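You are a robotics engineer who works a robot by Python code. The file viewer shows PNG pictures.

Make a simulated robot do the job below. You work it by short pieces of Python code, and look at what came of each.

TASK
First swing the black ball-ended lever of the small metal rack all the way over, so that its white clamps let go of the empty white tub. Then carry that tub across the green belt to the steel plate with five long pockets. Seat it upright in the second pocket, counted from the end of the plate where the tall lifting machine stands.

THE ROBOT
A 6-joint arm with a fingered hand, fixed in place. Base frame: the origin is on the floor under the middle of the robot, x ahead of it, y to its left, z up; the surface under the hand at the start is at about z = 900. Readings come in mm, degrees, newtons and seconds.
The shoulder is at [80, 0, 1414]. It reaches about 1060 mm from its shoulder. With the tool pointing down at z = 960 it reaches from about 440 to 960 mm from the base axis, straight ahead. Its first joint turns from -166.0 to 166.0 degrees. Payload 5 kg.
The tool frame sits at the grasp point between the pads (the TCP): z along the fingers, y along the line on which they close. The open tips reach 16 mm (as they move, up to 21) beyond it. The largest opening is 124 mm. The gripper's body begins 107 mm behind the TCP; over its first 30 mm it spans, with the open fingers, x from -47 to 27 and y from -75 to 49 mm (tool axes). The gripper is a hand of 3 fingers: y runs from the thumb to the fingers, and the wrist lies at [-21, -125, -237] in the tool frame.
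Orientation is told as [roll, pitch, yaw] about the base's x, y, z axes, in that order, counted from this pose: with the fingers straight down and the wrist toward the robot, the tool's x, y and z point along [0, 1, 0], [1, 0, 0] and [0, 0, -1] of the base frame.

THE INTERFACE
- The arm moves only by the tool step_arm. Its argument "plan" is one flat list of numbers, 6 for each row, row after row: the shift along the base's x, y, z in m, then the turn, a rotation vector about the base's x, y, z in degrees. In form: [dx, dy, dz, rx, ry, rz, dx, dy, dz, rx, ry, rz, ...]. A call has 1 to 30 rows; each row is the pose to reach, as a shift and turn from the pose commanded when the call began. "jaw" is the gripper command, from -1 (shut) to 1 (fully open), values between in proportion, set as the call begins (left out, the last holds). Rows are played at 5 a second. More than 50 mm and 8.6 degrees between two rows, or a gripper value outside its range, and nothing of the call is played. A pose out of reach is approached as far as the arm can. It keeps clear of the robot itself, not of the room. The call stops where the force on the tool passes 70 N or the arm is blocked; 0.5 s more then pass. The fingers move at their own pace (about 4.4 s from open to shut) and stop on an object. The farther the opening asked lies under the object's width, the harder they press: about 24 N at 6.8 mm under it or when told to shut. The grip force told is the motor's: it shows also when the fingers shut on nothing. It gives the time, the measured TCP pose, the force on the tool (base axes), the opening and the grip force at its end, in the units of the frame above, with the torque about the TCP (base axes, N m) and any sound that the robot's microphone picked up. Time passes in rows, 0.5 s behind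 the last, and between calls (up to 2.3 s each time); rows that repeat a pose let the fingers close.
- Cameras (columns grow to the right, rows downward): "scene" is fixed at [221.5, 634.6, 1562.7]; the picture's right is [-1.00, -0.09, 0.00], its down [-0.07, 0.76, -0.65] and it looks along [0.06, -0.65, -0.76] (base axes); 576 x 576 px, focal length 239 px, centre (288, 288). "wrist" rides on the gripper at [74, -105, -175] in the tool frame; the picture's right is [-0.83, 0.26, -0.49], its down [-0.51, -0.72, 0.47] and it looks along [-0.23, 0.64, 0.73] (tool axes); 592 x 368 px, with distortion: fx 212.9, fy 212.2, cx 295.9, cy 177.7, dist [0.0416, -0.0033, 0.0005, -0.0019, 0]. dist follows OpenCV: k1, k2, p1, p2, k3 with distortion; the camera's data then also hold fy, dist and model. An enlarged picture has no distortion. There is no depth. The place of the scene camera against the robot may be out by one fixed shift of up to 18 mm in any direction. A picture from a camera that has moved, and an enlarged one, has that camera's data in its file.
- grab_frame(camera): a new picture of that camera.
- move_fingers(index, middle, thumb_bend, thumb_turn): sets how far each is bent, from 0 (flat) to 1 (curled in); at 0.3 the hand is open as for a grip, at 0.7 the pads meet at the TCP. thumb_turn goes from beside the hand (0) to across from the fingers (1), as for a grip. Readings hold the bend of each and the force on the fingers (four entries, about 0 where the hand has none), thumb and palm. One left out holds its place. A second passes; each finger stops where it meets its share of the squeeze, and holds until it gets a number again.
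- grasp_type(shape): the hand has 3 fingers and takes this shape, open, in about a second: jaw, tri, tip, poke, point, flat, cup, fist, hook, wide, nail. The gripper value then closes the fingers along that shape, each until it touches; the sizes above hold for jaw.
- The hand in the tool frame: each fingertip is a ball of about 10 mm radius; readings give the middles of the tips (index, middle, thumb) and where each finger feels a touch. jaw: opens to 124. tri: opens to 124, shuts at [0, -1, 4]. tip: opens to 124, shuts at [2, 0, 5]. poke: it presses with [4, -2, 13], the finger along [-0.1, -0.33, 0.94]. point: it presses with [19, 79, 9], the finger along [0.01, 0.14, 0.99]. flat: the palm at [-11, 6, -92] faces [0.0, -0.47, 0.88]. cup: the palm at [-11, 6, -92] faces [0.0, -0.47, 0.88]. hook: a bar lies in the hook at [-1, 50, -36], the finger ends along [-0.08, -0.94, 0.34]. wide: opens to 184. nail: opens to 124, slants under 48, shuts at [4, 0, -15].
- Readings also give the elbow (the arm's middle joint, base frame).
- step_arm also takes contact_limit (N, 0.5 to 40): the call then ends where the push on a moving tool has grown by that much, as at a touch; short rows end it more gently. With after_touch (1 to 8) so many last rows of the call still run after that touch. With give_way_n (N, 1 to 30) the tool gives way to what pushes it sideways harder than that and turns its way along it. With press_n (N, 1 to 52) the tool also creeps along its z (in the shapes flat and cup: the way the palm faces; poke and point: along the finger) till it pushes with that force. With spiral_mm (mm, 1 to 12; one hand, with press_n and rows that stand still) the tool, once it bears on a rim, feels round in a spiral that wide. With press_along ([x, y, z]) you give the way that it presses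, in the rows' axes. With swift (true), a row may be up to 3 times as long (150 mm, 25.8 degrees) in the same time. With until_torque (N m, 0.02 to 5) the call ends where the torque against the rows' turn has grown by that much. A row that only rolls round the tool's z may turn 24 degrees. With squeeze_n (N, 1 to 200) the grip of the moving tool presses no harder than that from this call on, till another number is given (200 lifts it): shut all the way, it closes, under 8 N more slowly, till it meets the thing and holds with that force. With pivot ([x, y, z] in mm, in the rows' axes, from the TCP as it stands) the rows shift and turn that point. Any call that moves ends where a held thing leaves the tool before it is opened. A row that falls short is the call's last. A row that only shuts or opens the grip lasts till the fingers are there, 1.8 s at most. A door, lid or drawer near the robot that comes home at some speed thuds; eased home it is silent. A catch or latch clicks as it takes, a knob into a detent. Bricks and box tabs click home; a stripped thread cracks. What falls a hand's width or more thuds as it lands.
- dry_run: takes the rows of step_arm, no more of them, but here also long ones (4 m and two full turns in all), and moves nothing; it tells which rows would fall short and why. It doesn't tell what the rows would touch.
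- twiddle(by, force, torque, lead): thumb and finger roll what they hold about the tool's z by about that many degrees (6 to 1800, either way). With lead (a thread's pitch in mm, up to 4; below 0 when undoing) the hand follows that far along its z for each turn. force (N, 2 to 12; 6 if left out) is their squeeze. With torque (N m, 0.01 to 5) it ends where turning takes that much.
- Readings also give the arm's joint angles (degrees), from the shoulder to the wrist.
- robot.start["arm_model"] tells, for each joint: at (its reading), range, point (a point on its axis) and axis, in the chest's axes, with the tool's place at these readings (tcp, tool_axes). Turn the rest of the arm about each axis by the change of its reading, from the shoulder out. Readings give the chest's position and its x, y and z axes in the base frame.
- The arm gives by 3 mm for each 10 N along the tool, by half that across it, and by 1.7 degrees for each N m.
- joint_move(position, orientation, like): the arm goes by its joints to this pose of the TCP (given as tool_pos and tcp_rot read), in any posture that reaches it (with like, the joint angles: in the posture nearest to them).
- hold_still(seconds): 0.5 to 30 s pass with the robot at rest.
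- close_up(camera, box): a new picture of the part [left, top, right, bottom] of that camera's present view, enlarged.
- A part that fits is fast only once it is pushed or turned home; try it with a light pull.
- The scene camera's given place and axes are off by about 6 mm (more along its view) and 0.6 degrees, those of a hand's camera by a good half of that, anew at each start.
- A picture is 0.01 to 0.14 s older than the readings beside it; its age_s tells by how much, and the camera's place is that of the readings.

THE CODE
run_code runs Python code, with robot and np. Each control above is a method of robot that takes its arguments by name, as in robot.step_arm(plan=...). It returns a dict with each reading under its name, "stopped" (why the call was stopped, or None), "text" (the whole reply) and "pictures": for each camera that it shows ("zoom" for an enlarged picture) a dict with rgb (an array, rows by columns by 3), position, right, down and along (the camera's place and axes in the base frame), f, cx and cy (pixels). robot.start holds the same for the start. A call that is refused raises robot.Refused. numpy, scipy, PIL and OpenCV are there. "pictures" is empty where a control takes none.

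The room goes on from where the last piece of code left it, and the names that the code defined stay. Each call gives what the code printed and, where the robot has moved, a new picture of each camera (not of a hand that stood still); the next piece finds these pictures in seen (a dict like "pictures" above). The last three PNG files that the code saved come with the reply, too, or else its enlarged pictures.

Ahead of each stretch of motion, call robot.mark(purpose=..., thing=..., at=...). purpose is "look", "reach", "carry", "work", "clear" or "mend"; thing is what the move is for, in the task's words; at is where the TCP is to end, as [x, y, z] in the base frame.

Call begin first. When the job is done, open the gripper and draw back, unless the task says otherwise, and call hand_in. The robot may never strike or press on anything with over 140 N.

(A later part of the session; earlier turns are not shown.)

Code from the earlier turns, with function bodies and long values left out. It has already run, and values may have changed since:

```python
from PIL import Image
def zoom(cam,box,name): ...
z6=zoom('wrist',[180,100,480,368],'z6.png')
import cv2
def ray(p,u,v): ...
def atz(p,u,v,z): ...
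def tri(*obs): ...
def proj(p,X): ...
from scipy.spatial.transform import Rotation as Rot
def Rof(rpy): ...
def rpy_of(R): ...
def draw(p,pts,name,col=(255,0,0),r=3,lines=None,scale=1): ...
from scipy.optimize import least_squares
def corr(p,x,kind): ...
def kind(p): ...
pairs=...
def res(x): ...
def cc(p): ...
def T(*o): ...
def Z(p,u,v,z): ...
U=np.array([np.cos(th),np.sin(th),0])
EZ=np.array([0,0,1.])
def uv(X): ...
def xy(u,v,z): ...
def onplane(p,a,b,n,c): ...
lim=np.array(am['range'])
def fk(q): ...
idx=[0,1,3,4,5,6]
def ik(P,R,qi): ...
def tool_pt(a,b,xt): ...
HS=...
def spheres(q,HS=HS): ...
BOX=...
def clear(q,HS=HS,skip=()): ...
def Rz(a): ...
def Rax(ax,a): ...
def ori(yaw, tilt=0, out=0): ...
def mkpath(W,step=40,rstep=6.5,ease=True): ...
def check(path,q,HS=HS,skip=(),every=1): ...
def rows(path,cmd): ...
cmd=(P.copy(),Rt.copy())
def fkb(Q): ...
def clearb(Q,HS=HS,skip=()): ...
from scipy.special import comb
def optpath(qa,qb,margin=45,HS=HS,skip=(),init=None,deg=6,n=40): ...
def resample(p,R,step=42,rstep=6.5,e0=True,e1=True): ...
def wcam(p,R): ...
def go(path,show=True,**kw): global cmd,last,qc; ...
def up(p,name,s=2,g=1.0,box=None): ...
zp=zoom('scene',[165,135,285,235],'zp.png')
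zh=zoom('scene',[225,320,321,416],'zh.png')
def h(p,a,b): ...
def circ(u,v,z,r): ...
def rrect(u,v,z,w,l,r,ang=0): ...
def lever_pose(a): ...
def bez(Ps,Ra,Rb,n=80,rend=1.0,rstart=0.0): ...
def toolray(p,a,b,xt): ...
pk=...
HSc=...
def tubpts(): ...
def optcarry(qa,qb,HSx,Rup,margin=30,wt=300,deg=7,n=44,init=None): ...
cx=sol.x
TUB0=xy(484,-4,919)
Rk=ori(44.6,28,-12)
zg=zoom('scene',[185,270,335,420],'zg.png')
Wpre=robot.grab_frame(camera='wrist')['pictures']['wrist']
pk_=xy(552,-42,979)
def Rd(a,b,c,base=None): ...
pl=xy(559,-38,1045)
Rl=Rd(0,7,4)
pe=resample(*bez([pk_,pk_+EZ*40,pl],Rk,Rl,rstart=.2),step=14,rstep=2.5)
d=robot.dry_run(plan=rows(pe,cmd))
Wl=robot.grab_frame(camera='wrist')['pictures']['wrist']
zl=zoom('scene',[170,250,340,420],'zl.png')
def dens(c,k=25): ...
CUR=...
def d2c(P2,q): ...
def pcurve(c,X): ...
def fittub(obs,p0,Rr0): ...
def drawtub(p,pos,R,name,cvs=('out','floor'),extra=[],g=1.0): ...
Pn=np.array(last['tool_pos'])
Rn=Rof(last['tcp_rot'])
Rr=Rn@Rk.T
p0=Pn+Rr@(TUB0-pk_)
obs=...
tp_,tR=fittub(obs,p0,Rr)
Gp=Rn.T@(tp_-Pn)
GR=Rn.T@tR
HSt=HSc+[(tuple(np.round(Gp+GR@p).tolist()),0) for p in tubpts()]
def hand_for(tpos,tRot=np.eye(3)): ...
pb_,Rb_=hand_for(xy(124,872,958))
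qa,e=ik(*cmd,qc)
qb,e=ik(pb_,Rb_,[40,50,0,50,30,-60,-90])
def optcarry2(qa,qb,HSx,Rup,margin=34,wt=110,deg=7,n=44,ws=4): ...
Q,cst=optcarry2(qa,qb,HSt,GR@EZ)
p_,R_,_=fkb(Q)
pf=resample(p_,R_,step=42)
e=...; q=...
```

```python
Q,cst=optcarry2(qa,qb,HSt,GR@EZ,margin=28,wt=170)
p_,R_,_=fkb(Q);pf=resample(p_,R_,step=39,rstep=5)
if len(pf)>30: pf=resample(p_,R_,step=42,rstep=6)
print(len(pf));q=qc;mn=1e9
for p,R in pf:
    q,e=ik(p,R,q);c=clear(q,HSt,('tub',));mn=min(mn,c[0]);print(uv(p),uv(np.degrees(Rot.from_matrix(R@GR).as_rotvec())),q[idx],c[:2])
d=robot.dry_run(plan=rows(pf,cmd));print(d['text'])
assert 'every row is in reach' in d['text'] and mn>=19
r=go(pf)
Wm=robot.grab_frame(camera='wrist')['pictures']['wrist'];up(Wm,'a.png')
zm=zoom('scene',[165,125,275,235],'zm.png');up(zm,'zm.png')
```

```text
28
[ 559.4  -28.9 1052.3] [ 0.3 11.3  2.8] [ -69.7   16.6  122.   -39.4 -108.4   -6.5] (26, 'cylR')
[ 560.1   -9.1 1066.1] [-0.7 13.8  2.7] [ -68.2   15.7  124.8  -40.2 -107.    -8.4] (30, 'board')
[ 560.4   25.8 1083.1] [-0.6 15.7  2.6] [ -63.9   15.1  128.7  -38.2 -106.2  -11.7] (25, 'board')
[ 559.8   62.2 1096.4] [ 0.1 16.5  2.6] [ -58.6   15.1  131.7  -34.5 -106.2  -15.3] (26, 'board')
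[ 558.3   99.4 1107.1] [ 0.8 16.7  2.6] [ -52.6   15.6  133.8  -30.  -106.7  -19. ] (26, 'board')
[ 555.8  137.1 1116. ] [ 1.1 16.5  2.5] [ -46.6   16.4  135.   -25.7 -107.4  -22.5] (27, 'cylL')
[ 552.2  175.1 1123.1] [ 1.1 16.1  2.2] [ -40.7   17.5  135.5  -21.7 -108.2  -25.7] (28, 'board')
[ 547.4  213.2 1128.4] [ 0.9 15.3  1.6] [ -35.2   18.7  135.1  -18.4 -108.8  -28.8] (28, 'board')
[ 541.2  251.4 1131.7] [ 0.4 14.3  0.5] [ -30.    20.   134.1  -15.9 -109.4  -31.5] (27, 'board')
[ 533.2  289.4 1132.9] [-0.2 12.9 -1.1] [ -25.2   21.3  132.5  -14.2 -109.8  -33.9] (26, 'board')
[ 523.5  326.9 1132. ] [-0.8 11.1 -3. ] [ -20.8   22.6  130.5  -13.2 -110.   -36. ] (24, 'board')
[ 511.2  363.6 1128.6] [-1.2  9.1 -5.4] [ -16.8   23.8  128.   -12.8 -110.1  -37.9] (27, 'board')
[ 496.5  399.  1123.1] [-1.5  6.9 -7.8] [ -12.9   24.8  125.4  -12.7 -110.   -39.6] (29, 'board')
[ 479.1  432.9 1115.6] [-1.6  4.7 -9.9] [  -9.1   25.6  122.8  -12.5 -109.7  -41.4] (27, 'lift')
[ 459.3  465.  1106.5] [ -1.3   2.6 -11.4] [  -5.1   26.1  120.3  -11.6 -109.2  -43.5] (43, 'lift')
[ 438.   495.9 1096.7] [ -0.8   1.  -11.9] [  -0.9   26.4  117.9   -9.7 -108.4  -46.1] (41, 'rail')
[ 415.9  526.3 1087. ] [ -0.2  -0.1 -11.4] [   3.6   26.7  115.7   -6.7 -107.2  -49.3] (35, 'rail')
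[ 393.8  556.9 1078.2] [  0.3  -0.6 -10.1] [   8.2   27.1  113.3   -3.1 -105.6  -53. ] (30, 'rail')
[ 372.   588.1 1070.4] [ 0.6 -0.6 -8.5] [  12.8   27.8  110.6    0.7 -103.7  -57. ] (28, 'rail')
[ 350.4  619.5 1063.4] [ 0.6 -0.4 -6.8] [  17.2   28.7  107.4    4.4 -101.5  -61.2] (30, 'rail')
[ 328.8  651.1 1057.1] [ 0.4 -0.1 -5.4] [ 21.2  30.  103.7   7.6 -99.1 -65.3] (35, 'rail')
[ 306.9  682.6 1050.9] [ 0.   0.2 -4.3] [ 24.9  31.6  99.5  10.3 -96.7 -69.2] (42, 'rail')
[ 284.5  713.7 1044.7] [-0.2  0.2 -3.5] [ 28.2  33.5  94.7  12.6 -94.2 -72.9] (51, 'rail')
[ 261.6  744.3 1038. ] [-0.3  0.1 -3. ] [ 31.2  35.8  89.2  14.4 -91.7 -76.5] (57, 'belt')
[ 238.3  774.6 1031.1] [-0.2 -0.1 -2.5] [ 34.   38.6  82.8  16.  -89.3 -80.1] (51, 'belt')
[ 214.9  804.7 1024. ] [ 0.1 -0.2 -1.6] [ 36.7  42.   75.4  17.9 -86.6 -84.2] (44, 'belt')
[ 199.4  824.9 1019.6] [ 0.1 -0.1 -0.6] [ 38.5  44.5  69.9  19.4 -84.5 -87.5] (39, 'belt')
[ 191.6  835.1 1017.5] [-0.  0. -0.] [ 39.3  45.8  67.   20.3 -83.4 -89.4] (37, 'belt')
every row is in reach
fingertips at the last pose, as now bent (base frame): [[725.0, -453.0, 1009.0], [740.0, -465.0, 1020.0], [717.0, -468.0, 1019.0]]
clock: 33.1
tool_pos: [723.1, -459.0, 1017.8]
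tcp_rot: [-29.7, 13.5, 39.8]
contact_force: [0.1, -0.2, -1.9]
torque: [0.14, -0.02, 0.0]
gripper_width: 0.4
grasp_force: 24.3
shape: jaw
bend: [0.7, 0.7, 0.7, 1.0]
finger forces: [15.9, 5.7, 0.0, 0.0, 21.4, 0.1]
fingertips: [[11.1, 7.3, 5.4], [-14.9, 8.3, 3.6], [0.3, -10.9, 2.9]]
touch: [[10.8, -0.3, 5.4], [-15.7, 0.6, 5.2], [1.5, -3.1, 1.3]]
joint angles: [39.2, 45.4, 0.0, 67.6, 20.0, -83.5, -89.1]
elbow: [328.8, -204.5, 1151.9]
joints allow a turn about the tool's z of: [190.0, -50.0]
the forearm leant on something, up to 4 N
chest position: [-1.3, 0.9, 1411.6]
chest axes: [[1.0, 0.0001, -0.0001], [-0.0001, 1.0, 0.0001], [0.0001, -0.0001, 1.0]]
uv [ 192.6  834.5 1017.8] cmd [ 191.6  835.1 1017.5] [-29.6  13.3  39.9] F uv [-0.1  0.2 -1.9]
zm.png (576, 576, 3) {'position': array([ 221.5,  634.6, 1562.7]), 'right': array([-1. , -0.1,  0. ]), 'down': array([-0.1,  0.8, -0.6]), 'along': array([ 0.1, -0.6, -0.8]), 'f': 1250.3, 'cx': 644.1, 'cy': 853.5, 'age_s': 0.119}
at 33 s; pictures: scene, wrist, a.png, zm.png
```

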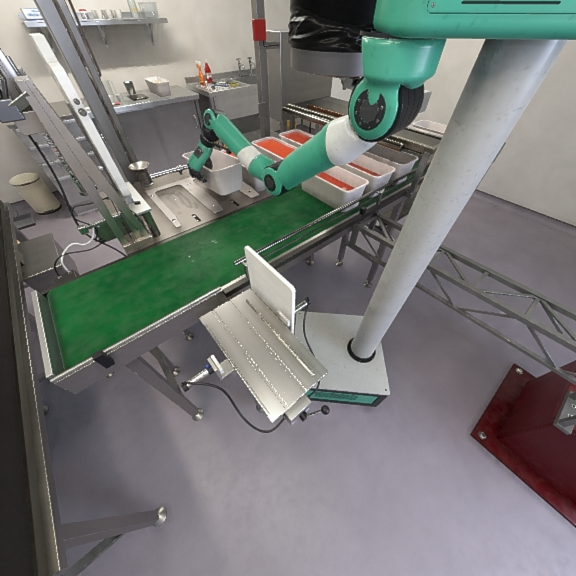

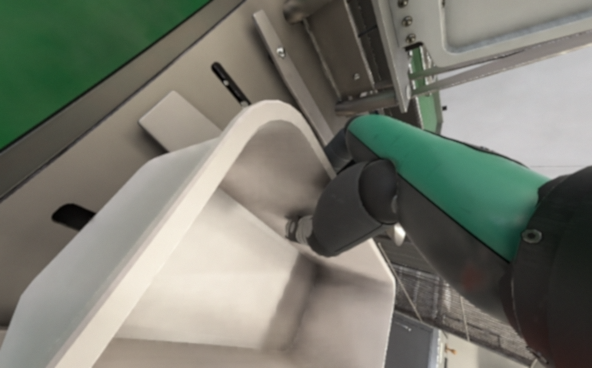

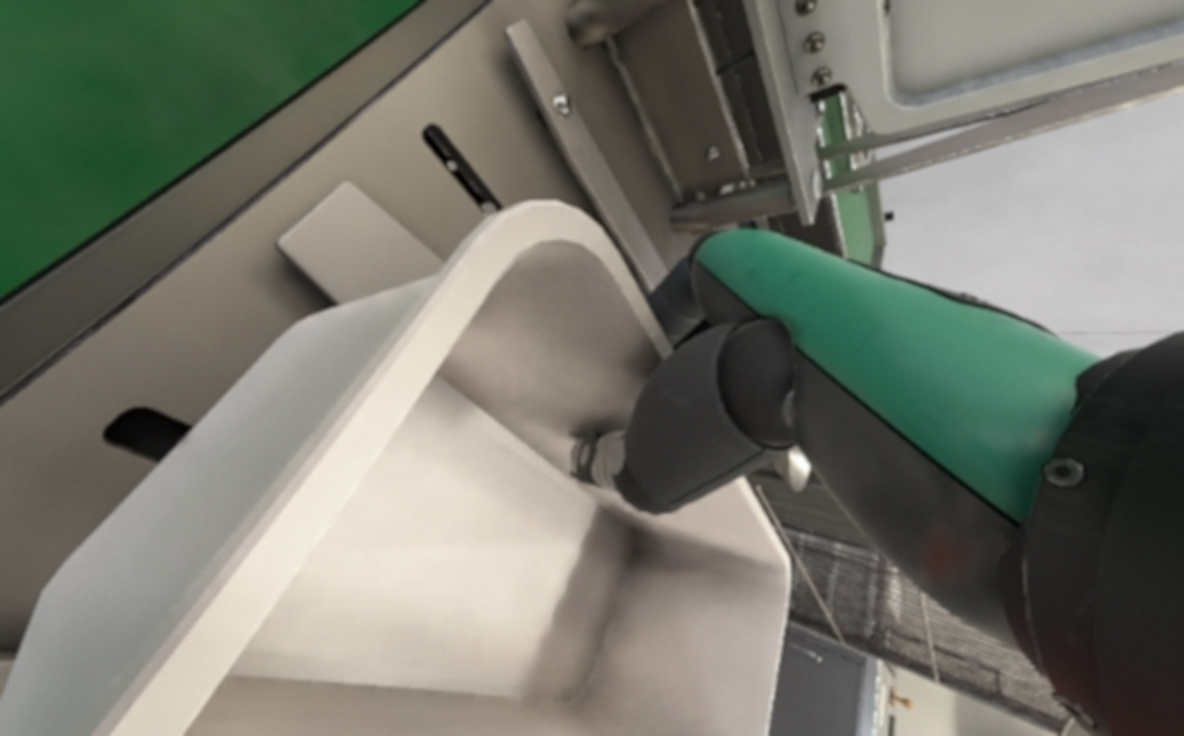

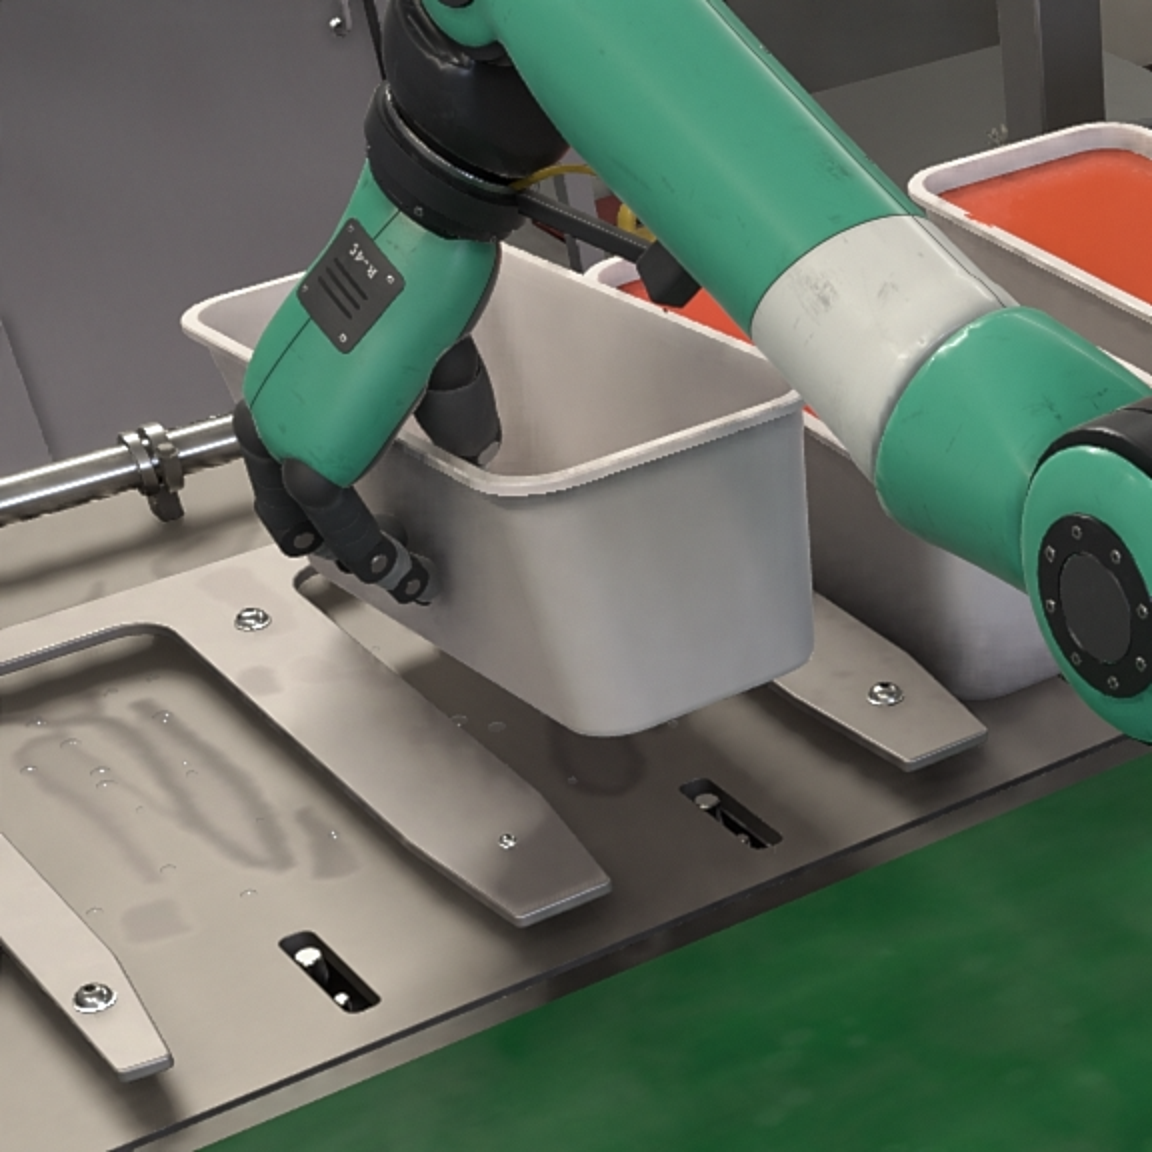

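```python
q=qa;o=[]
for p,R in pf:
    q,e=ik(p,R,q);J=fk(q)[2];X=p+(Gp+CUR['out']@GR.T)@R.T
    ab=J[5]-J[3];t=np.clip((X-J[3])@ab/(ab@ab),0,1);o.append(round(np.linalg.norm(X-J[3]-t[:,None]*ab,axis=1).min()-38))
print('rim to forearm',o)
wm1=zoom('wrist',[0,0,330,260],'wm1.png');up(wm1,'wm1.png')
wm2=zoom('wrist',[0,90,420,368],'wm2.png');up(wm2,'wm2.png')
wm3=zoom('wrist',[110,70,290,190],'wm3.png');up(wm3,'wm3.png')
```

```text
rim to forearm [64, 66, 64, 60, 54, 48, 41, 36, 31, 28, 26, 25, 24, 25, 27, 30, 35, 42, 52, 62, 73, 83, 92, 101, 108, 116, 121, 124]
wm1.png (373, 592, 3) {'position': array([ 569. , -392.7, 1153.7]), 'right': array([ 0.7, -0.1,  0.8]), 'down': array([-0.1, -1. ,  0. ]), 'along': array([ 0.7, -0.1, -0.7]), 'f': 310.5, 'cx': 432.2, 'cy': 253.5, 'age_s': 0.104}
wm2.png (373, 592, 3) {'position': array([ 569. , -392.7, 1153.7]), 'right': array([ 0.7, -0.1,  0.8]), 'down': array([-0.1, -1. ,  0. ]), 'along': array([ 0.7, -0.1, -0.7]), 'f': 293.4, 'cx': 402.0, 'cy': 119.4, 'age_s': 0.104}
wm3.png (373, 592, 3) {'position': array([ 569. , -392.7, 1153.7]), 'right': array([ 0.7, -0.1,  0.8]), 'down': array([-0.1, -1. ,  0. ]), 'along': array([ 0.7, -0.1, -0.7]), 'f': 665.7, 'cx': 586.1, 'cy': 334.6, 'age_s': 0.104}
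at 33 s; pictures: wm1.png, wm2.png, wm3.png
```

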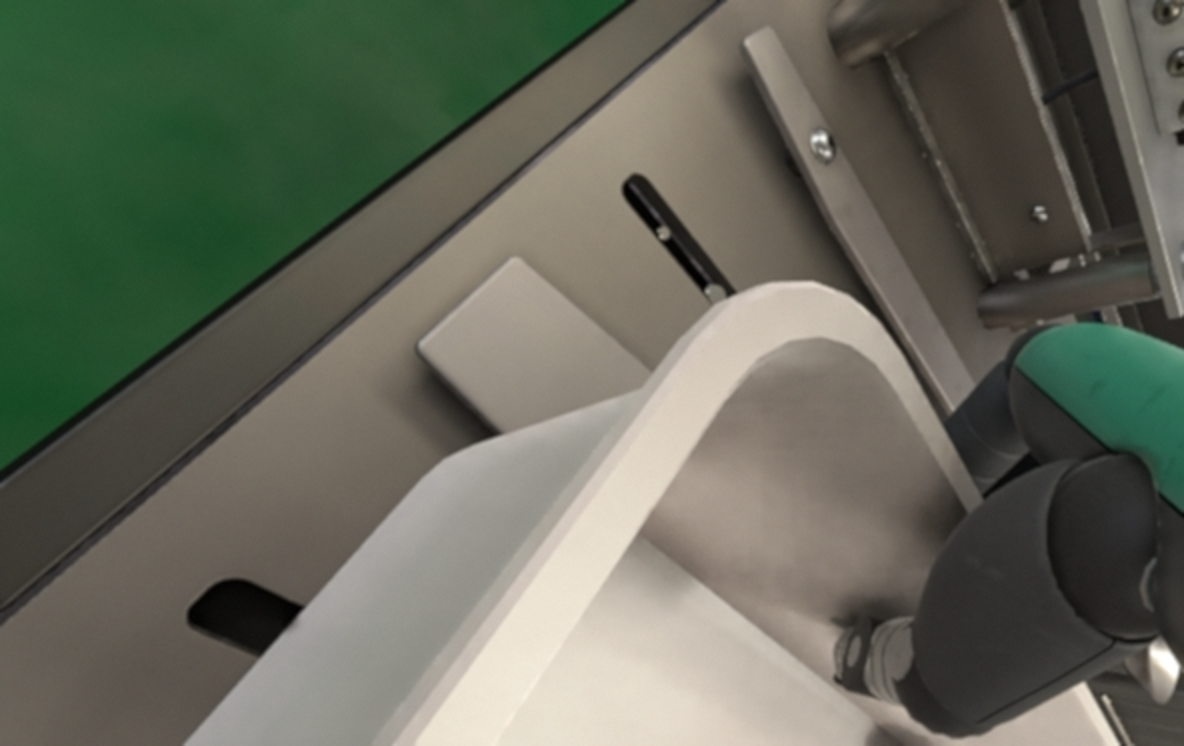

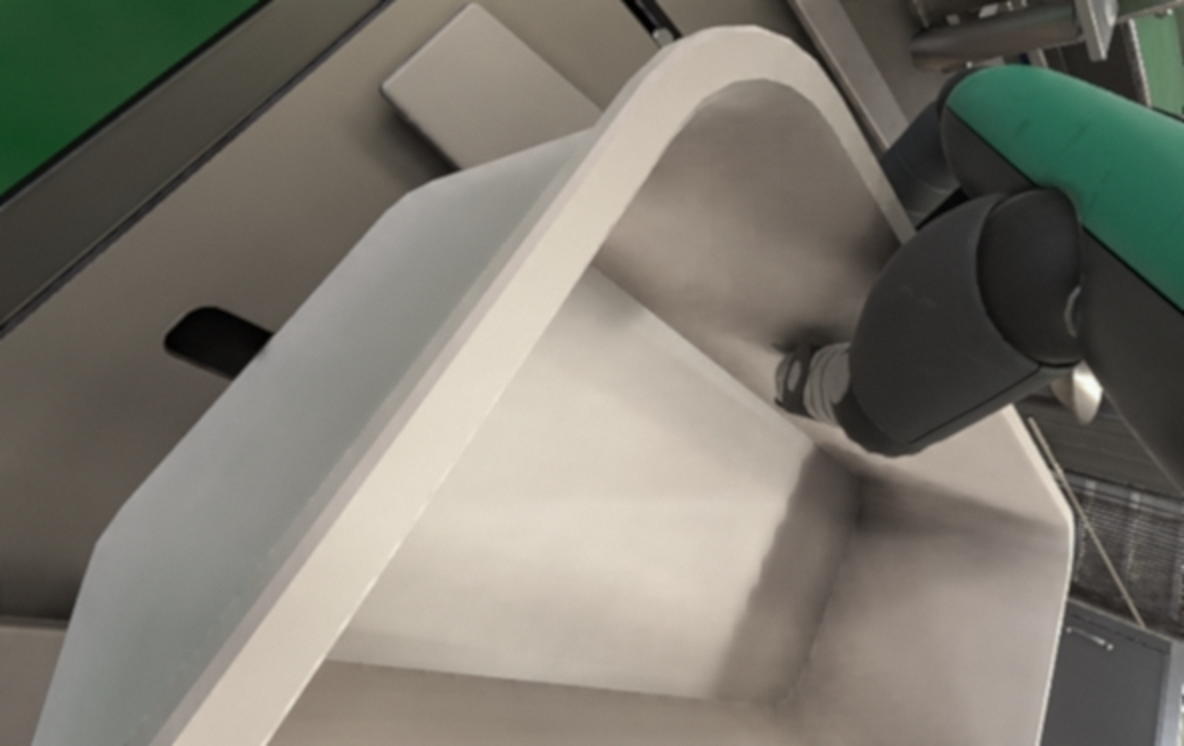

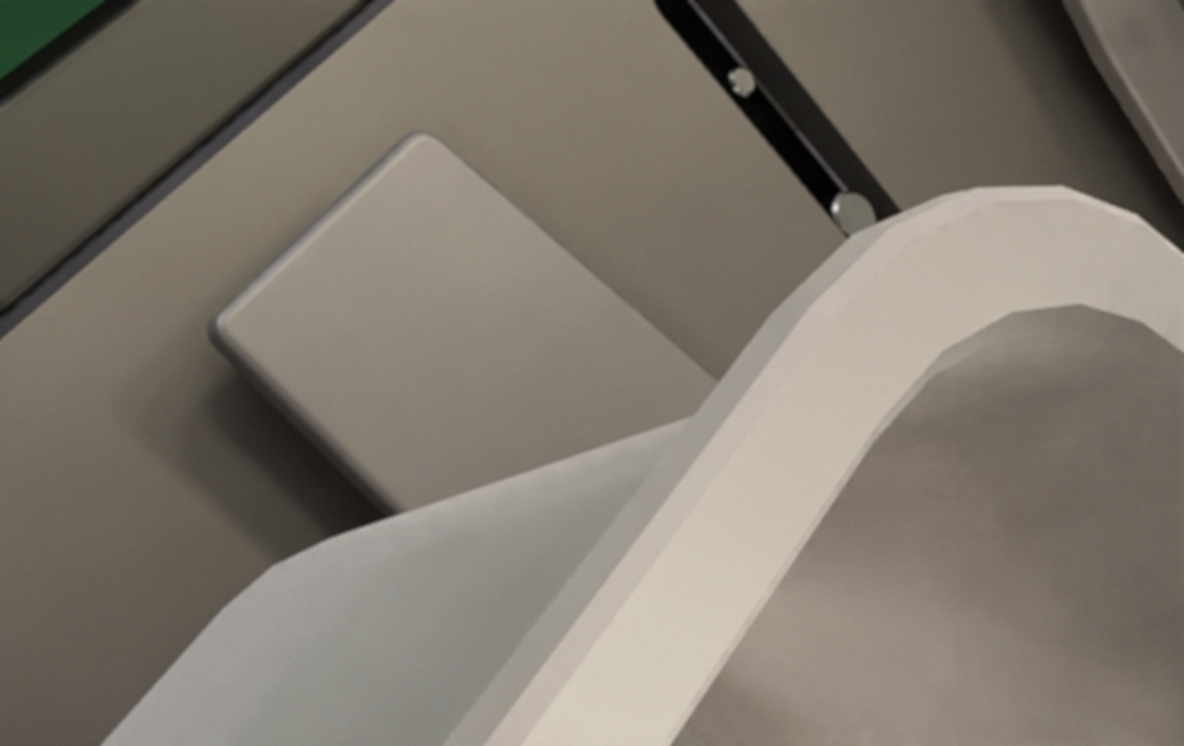

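```python
pairs['tip2a']=[h(zp,476,841),(z6,217,341),h(wm3,421,133)]
pairs['Ltip']=[h(zp,560,807),h(wm3,217,325)]
pairs['A'].append(h(wm1,821,146));pairs['tip1a'].append(h(wm1,768,28));pairs['tip1b'].append(h(wm1,745,42))
pairs['pin1']=[h(zp,314,915),h(wm3,742,81)];pairs['pin2']=[h(zp,283,876),h(wm3,854,211)]
sol=least_squares(res,cx,loss='soft_l1');cx=sol.x;print(np.round(cx,2).tolist(),sol.cost)
for n in ['ball','rackc','A','tip1a','tip1b','tip2a','Ltip','pin1','pin2','C','E','D']: X,e=T(*pairs[n]);print(n,uv(X),e)
O0=[(zg,'out',[(200,156),(330,81),(560,140),(680,264),(1000,594),(760,1003),(880,900),(130,362),(300,617),(540,945),(665,1040),(73,270),(425,45),(1054,695)],1),
    (zg,'in',[(200,412),(340,610),(560,905),(760,962),(880,860),(665,998)],1),
    (zg,'floor',[(300,364),(380,316),(540,346)],2),
    (zh,'floor',[(470,57),(580,182)],2),
    (Wpre,'out',[(600,262),(630,304),(780,506),(821,640),(816,720),(385,258),(495,184)],1),
    (Wpre,'in',[(400,327),(300,453),(150,651),(510,221),(600,290)],1),
    (Wpre,'floor',[(440,387),(530,450),(200,683),(500,715),(642,640)],2)]
O2=[(zm,'out',[(240,288),(290,272),(540,259),(640,298),(740,340),(183,322),(802,396)],1),
    (zm,'in',[(600,456),(700,421),(450,455),(525,477)],1),
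    (zm,'bot',[(360,596),(450,657),(540,716),(680,714),(770,682),(608,736)],1),
    (wm2,'out',[(850,103),(900,205),(1040,458),(1067,610),(1050,710),(740,25),(500,290),(300,568)],1),
    (wm2,'in',[(600,249),(450,470),(300,696),(755,78),(860,160)],1),
    (wm2,'floor',[(650,312),(740,385),(400,668),(650,693),(835,590)],2),
    (wm2,'bot',[(350,250),(250,366),(160,466)],1)]
def curves(d):
    return {'out':dens(rrect(0,0,120,d[0],d[1],d[2]),8),'in':dens(rrect(0,0,120,d[0]-2*d[3],d[1]-2*d[3],d[2]-d[3]),8),'floor':dens(rrect(0,0,d[6],d[4],d[5],20),8),'bot':dens(rrect(0,0,1,d[7],d[8],d[9]),8)}
d0=np.array([163,351,33,9,123,308,4,128,314,23.]);sd=np.array([5,5,5,2,8,10,3,8,10,4.])
Pn=np.array(last['tool_pos']);Rn=Rof(last['tcp_rot'])
p2=Pn+Rn@Gp
def rr(obs,Cv,pos,R):
    r=[]
    for p,cv,pts,s in obs:
        P2=pcurve(cc(p),Cv[cv]@R.T+pos);r+=[d2c(P2,np.array(q)/2)/s for q in pts]
    return r
def f(x):
    Cv=curves(d0+x[:10])
    return np.r_[x[:10]/sd,rr(O0,Cv,TUB0+x[10:13],Rz(x[13])),rr(O2,Cv,p2+x[14:17],Rot.from_rotvec(np.radians(x[17:20])).as_matrix())]
x0=np.zeros(20);x0[17:20]=U*5
s=least_squares(f,x0,loss='soft_l1');x=s.x
print(d0+x[:10],uv(TUB0+x[10:13]),x[13],np.sqrt(np.mean(s.fun**2)));print(s.fun)
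CUR=curves(d0+x[:10]);tp_=p2+x[14:17];tR=Rot.from_rotvec(np.radians(x[17:20])).as_matrix()
print('now',uv(tp_),uv(x[17:20]))
drawtub(zm,tp_,tR,'zm.png',('out','bot'));drawtub(wm2,tp_,tR,'wm2.png',('out','bot','floor'))
for z in (918,922):
    print(z,{k:np.round(uv(Z(zp,a/2,b/2,z))[:2],1).tolist() for k,(a,b) in pk.items()}, uv(Z(wm2,30/2,622/2,z)))
```

```text
[6.94, -1.34, -11.06, 0.43, 0.18, -0.11, 0.08, 0.54, -3.26, -0.19, -0.02, 0.16] 15.842790026090189
ball [ 526.4 -236.3  902.9] [0.1, 0.1, 0.0]
rackc [ 560.2 -176.8  920. ] [0.1, 0.1]
A [417.3 748.8 922.5] [0.6, 0.9, 1.4, 1.6]
tip1a [429.9 694.7 919.2] [1.4, 0.8, 0.3, 0.4]
tip1b [408.7 691.7 919.3] [0.3, 0.7, 0.8]
tip2a [245.5 692.7 918.9] [0.3, 0.4, 0.1]
Ltip [198.9 692.7 919.5] [0.2, 0.2]
pin1 [322.4 727.  892. ] [0.1, 0.1]
pin2 [321.2 761.8 895.7] [0.0, 0.0]
C [ 217.8 1031.8  917. ] [0.3, 0.3]
E [219.5 747.9 923.1] [0.3, 0.3]
D [   7.4 1035.2  916.2] [0.6, 0.6]
[163.3 351.   33.4   7.8 121.1 306.9   4.7 126.  311.4  27. ] [482.6  -6.5 921.5] 0.43787302361775043 1.2503151996044597
[ 0.1 -0.   0.1 -0.6 -0.2 -0.1  0.2 -0.2 -0.3  1.   1.9  0.2 -0.7 -0.3  0.5 -0.8 -1.8  0.  -4.5 -1.6 -1.5 -1.3 -0.6  0.3  1.3  0.   2.8 -0.6 -1.5
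  3.3 -0.   0.2  0.2 -0.3 -0.1  0.4  0.7  0.1  0.  -0.1 -0.9  0.1  2.6  0.3  1.   0.2 -0.7 -0.1 -0.2  0.4 -0.3 -0.7  0.6 -0.2  2.2  0.6  0.3 -0.6
 -1.3  0.9  1.3 -0.5  0.   1.2 -0.3 -1.   2.1  0.4  1.5 -0.   2.3  0.9 -1.7 -2.1 -0.5  1.7  3.7 -0.6 -1.7 -1.4  0.7 -3.4  0.7  0.7 -0.6  0.2  0.
 -1.3  0.2  0.1]
now [123.7 866.1 955.7] [ 5.1 -0.6  1.1]
918 {'L_back': [188.1, 1043.6], 'L_taper': [186.2, 788.2], 'L_tip': [197.3, 695.6], 'back1': [161.0, 1064.0], 'back2': [68.1, 1069.0], 'R_back': [46.4, 1034.7], 'R_taper': [46.5, 782.9], 'R_tip': [33.7, 695.0], 'p1R_back': [256.0, 1035.5], 'p1R_taper': [253.1, 773.9], 'p1R_tip': [244.6, 694.3], 'p3L_tip': [-12.1, 697.3], 'sC': [220.0, 1028.4], 'sD': [10.4, 1029.0], 'sF': [7.9, 757.1], 'sA': [416.3, 755.1], 'sE': [218.3, 755.1], 'sG': [-206.3, 758.3]} [ 39.8 724.  918. ]
922 {'L_back': [190.7, 1035.2], 'L_taper': [188.9, 781.4], 'L_tip': [199.9, 689.4], 'back1': [163.9, 1055.4], 'back2': [71.5, 1060.4], 'R_back': [50.0, 1026.3], 'R_taper': [50.1, 776.2], 'R_tip': [37.4, 688.8], 'p1R_back': [258.3, 1027.1], 'p1R_taper': [255.4, 767.1], 'p1R_tip': [246.9, 688.0], 'p3L_tip': [-8.2, 691.1], 'sC': [222.4, 1020.1], 'sD': [14.1, 1020.7], 'sF': [11.7, 750.5], 'sA': [417.5, 748.5], 'sE': [220.7, 748.5], 'sG': [-201.2, 751.6]} [ 41.3 723.2 922. ]
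at 33 s; pictures: zm.png, wm2.png
```

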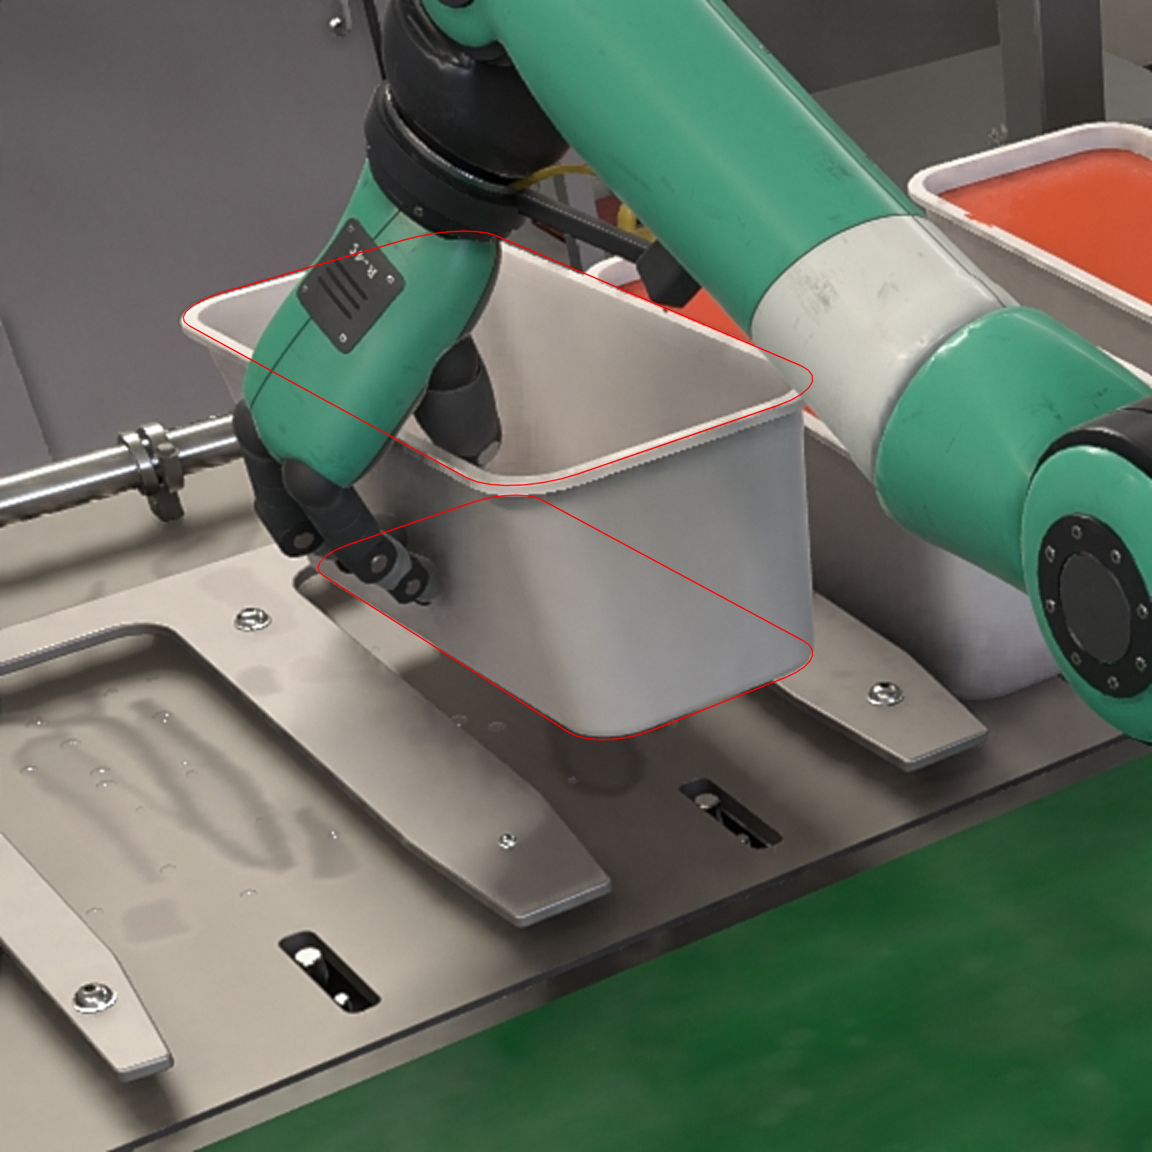

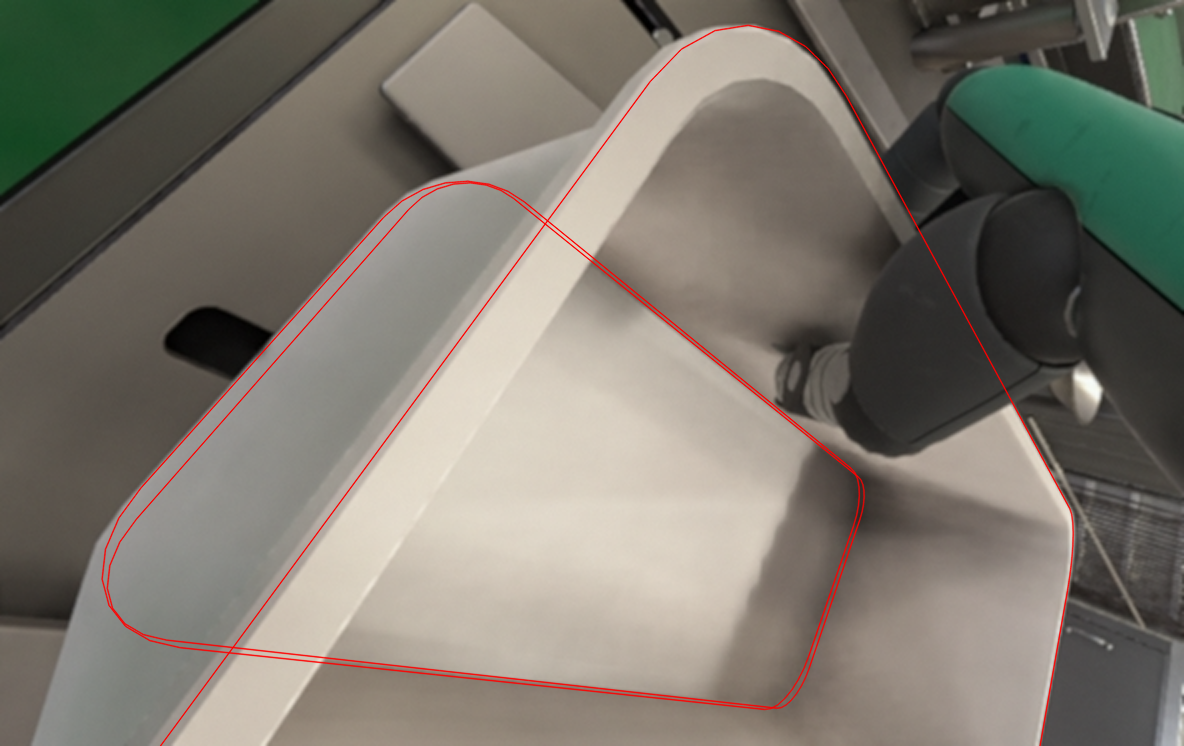

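```python
Gp=cmd[1].T@(tp_-cmd[0]);GR=cmd[1].T@tR
pA,RA=hand_for(xy(118,893,934));pB,_=hand_for(xy(118,894,897))
seg=resample(*bez([cmd[0],pA+EZ*14,pA],cmd[1],RA,rend=.85),step=5,rstep=1.5,e0=False,e1=False)
pg_=seg+[(pA+(pB-pA)*t,RA) for t in np.linspace(0,1,10)[1:]]
d=robot.dry_run(plan=rows(pg_,cmd));print(len(pg_),d['text'])
assert 'every row is in reach' in d['text']
robot.mark(purpose='carry',thing='empty white tub',at=pB.tolist())
r=go(pg_,contact_limit=5)
zn=zoom('scene',[165,125,275,235],'zm.png')
wn=zoom('wrist',[0,90,420,368],'wm2.png')
Pn=np.array(last['tool_pos']);Rn=Rof(last['tcp_rot']);print(uv(Pn+Rn@Gp))
drawtub(zn,Pn+Rn@Gp,Rn@GR,'zm.png',('out','bot'));drawtub(wn,Pn+Rn@Gp,Rn@GR,'wm2.png',('out','bot'))
```

```text
17 every row is in reach
fingertips at the last pose, as now bent (base frame): [[736.0, -473.0, 946.0], [752.0, -487.0, 961.0], [727.0, -488.0, 957.0]]
clock: 36.8
tool_pos: [736.7, -480.5, 959.7]
tcp_rot: [-34.9, 12.1, 37.7]
contact_force: [0.3, 0.5, 2.4]
torque: [0.08, 0.01, 0.01]
gripper_width: 0.4
grasp_force: 23.9
shape: jaw
bend: [0.7, 0.7, 0.7, 1.0]
finger forces: [16.7, 6.0, 0.0, 0.1, 22.7, 0.1]
fingertips: [[10.8, 6.4, 5.3], [-16.4, 8.0, 3.7], [0.3, -10.9, 2.9]]
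touch: [[11.3, -0.1, 5.8], [-15.8, 0.8, 5.3], [2.1, -3.2, 2.1]]
joint angles: [39.9, 43.1, 0.0, 60.8, 21.3, -70.0, -93.9]
elbow: [318.5, -202.9, 1134.7]
joints allow a turn about the tool's z of: [170.0, -40.0]
chest position: [-1.4, 1.0, 1411.6]
chest axes: [[1.0, 0.0001, 0.0001], [-0.0001, 1.0, 0.0], [-0.0001, 0.0, 1.0]]
uv [187.2 859.4 959.7] cmd [185.9 858.9 956.6] [-34.7  12.2  37.7] F uv [ 0.6 -0.1  2.4]
zm.png (576, 576, 3) {'position': array([ 221.5,  634.6, 1562.7]), 'right': array([-1. , -0.1,  0. ]), 'down': array([-0.1,  0.8, -0.6]), 'along': array([ 0.1, -0.6, -0.8]), 'f': 1250.3, 'cx': 644.1, 'cy': 853.5, 'age_s': 0.121}
wm2.png (373, 592, 3) {'position': array([ 572.7, -405.2, 1080.4]), 'right': array([ 0.6, -0. ,  0.8]), 'down': array([-0.2, -1. ,  0.1]), 'along': array([ 0.8, -0.2, -0.6]), 'f': 293.4, 'cx': 402.0, 'cy': 119.4, 'age_s': 0.106}
[119.3 894.7 900.2]
at 37 s; pictures: scene, wrist, zm.png, wm2.png
```

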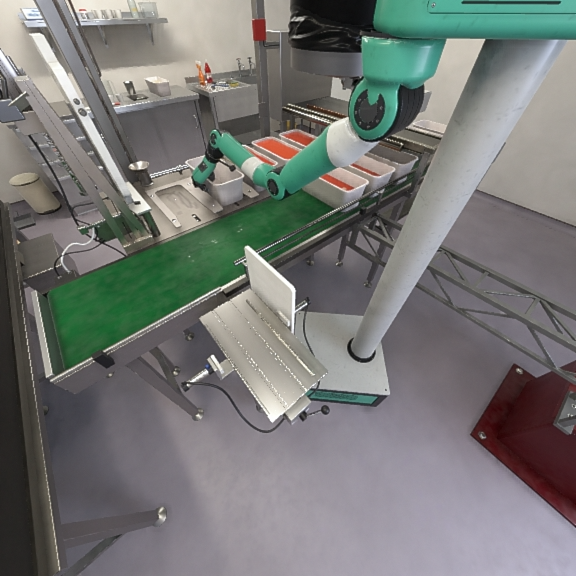

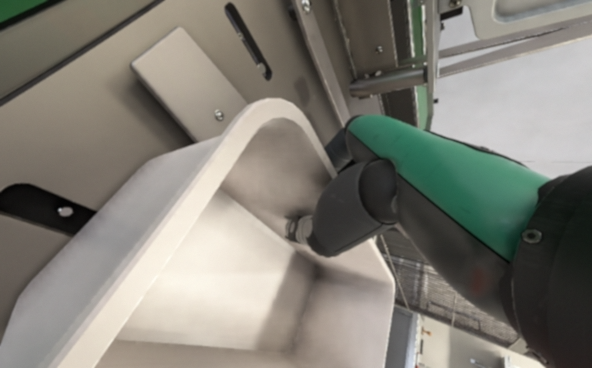

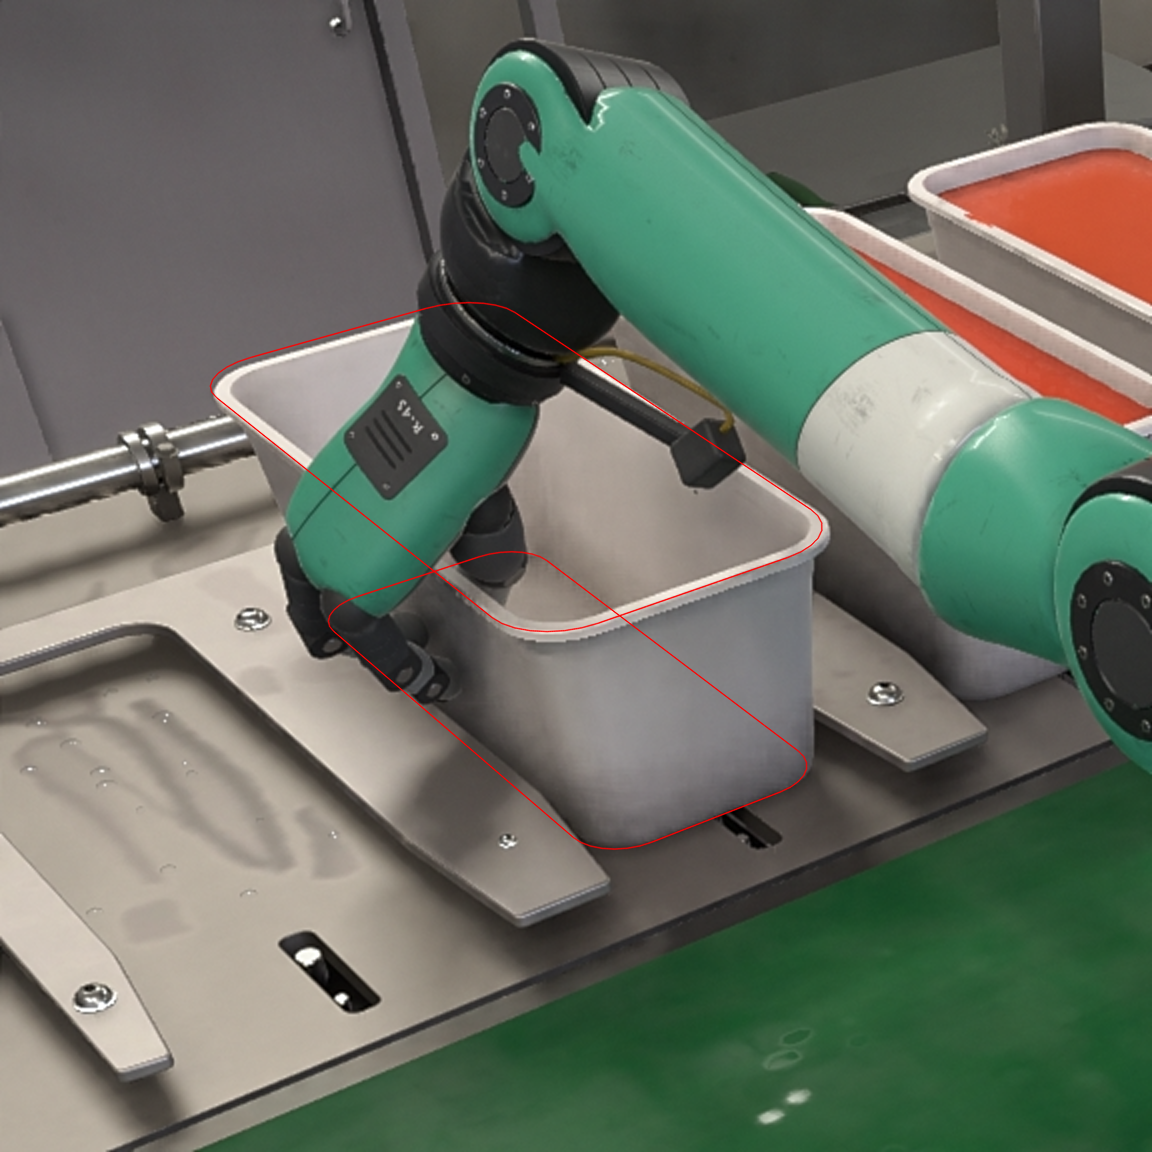

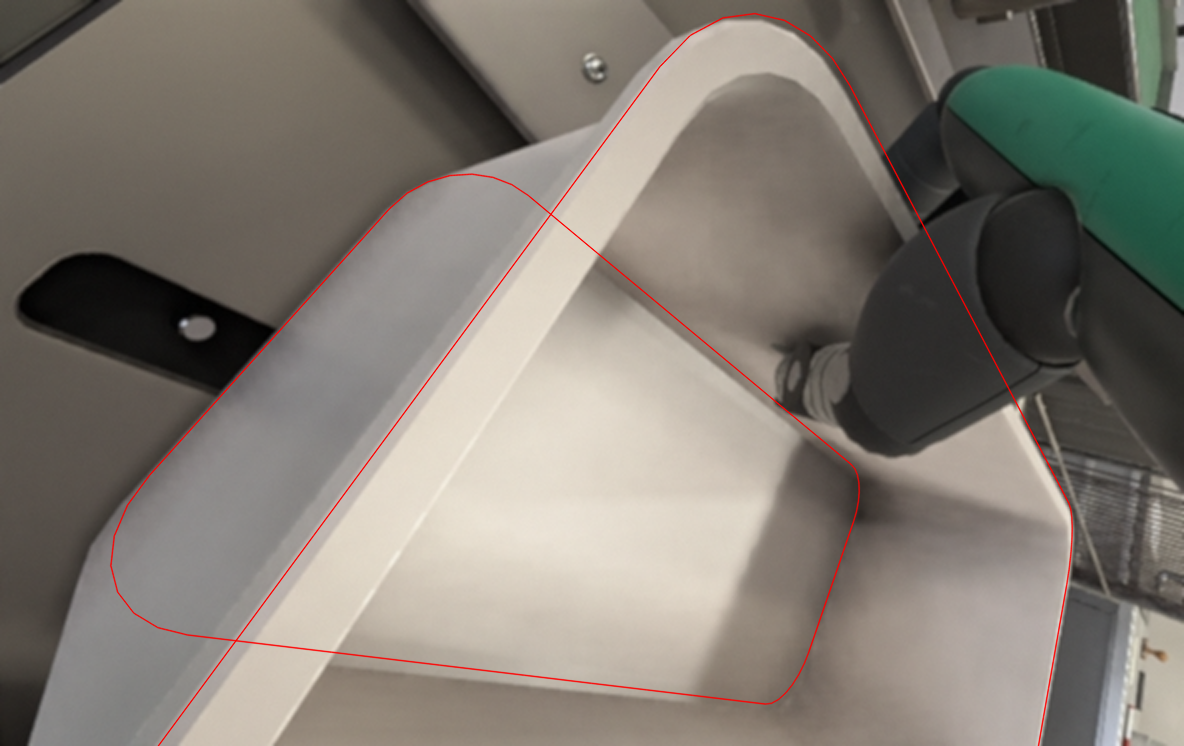

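```python
def fit2(obs,p0):
    s=least_squares(lambda x: rr(obs,CUR,p0+xy(x[0],x[1],0),Rz(x[2])),np.zeros(3),loss='soft_l1');print(uv(p0)+[*s.x[:2],0],s.x[2].round(2),np.round(s.fun,1))
O3=[(zp,'out',[(600,225),(690,200),(850,240),(1040,336),(534,260),(1083,370)],1),(zp,'in',[(640,315),(780,402),(940,420),(1020,392)],1),(zp,'bot',[(950,625),(1010,602)],1)]
fit2(O3,xy(-90,898,900))
O4=[(zn,'out',[(280,355),(380,329),(660,401),(780,478),(212,392),(830,530)],1),(zn,'in',[(470,580),(280,437),(650,595),(750,559)],1),(zn,'bot',[(680,831),(760,800)],1)]
fit2(O4,xy(118,894,900))
```

```text
[-90.5 899.2 900. ] 0.65 [ 1.8  2.1  2.6  0.4  0.2 -1.3  0.3 -0.3  0.5  0.4  1.5  1.1]
[117.  893.1 900. ] 1.32 [ 1.4  3.  -1.7 -0.8  0.3 -0.2 -3.3 -2.   0.6  0.6  0.8  0. ]
at 37 s; pictures: none, as the robot has not moved
```

```python
p0_,R0_=cmd
ph=[(p0_+xy(0.3*t,8*t,1.2*min(1,2*t)),Rz(-0.6*t)@R0_) for t in (0.33,0.67,1.0)]
robot.mark(purpose='carry',thing='empty white tub',at=ph[-1][0].tolist())
r=go(ph,contact_limit=6)
zn=zoom('scene',[165,125,275,235],'zm.png')
drawtub(zn,xy(118,900,900),np.eye(3),'zm.png',('out','bot'))
# plan the retreat
BOX['tub']=([36,724,900],[200,1076,1021])
rim=rrect(118,900,1018,155,343,28);rim=np.concatenate([np.linspace(rim[i],rim[i+1],60) for i in range(len(rim)-1)])
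ps=cmd[0]+EZ*1.5;pe_=xy(215,765,1135);Re_=ori(36,26,-4)
pr=resample(*bez([ps,ps+xy(8,-22,60),ps+xy(14,-45,120),pe_],cmd[1],Re_,rstart=.2),step=26)
HSo2=[((8,32,5),10),((-16,32,5),10),((0,-32,4),10),((8,36,-10),13),((-17,36,-10),13),((8,39,-40),15),((-20,39,-40),15),((-3,38,-70),27),((-3,38,-97),32),((0,-32,-15),13),((0,-40,-55),18),((0,-32,-88),21),((0,-26,-113),22)]+HS[10:]
q=qc
for p,R in pr:
    q,e=ik(p,R,q);S,N=spheres(q,HSo2);dd=np.linalg.norm(S[:,None,:3]-rim[None],axis=2).min(1)-S[:,3]-5
    print(uv(p),q[idx],e>1,clear(q,HSo2,('tub',)),round(dd.min()),N[dd.argmin()])
```

```text
clock: 37.7
tool_pos: [741.5, -485.4, 958.1]
tcp_rot: [-34.6, 12.0, 37.3]
contact_force: [-0.3, 0.7, 1.2]
torque: [0.03, 0.0, 0.03]
gripper_width: 0.4
grasp_force: 23.5
shape: jaw
bend: [0.71, 0.7, 0.7, 1.0]
finger forces: [16.1, 6.5, 0.1, 0.0, 23.0, 0.0]
fingertips: [[10.8, 6.4, 5.3], [-16.4, 8.0, 3.7], [0.3, -10.9, 2.9]]
touch: [[11.0, 0.1, 5.7], [-15.7, 1.3, 4.8], [1.5, -3.4, 1.9]]
joint angles: [39.8, 44.5, 0.0, 58.3, 21.2, -68.9, -93.7]
elbow: [323.7, -204.2, 1145.8]
joints allow a turn about the tool's z of: [160.0, -40.0]
chest position: [-1.4, 0.9, 1411.6]
chest axes: [[1.0, 0.0001, 0.0], [-0.0001, 1.0, 0.0], [0.0, 0.0, 1.0]]
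uv [187.1 866.3 958.1] cmd [186.2 866.9 957.8] [-34.7  12.2  37.1] F uv [ 0.3 -0.7  1.2]
zm.png (576, 576, 3) {'position': array([ 221.5,  634.6, 1562.7]), 'right': array([-1. , -0.1,  0. ]), 'down': array([-0.1,  0.8, -0.6]), 'along': array([ 0.1, -0.6, -0.8]), 'f': 1250.3, 'cx': 644.1, 'cy': 853.5, 'age_s': 0.122}
[187.3 863.9 967.3] [ 39.7  44.6  59.7  20.8 -70.1 -93. ] False (22, 'belt', '(8, 32, 5)') 6 (0, -32, -88)
[189.3 857.9 983.4] [ 39.5  44.   63.2  20.3 -72.9 -91.7] False (38, 'belt', '(8, 32, 5)') 13 (0, -40, -55)
[ 192.4  848.4 1007.2] [ 39.2  43.5  68.   19.9 -76.8 -89.7] False (62, 'belt', '(8, 32, 5)') 14 (0, -32, -15)
[ 195.5  838.  1030.8] [ 39.2  43.6  71.8  20.5 -80.9 -87.1] False (81, 'filler', 'upper0.5') 15 (8, 32, 5)
[ 198.8  826.4 1053.6] [ 39.4  43.9  75.1  21.7 -84.9 -83.8] False (79, 'filler', 'upper0.5') 26 (8, 32, 5)
[ 202.3  813.3 1075.7] [ 39.7  44.2  78.3  23.3 -88.8 -80.2] False (78, 'filler', 'upper0.5') 44 (8, 32, 5)
[ 206.2  798.7 1096.7] [ 39.8  44.3  81.7  24.7 -92.4 -76.7] False (77, 'filler', 'upper0.5') 65 (8, 32, 5)
[ 210.4  782.5 1116.5] [ 39.7  44.2  85.5  25.7 -95.9 -73.4] False (77, 'filler', 'fore0.7') 84 (0, -32, 4)
[ 213.4  771.  1129. ] [ 39.5  44.   88.2  26.  -98.2 -71.6] False (75, 'filler', 'fore0.8') 95 (0, -32, 4)
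[ 215.  765. 1135.] [ 39.3  43.9  89.6  26.1 -99.3 -70.8] False (75, 'filler', 'fore0.8') 101 (0, -32, 4)
at 38 s; pictures: scene, wrist, zm.png
```

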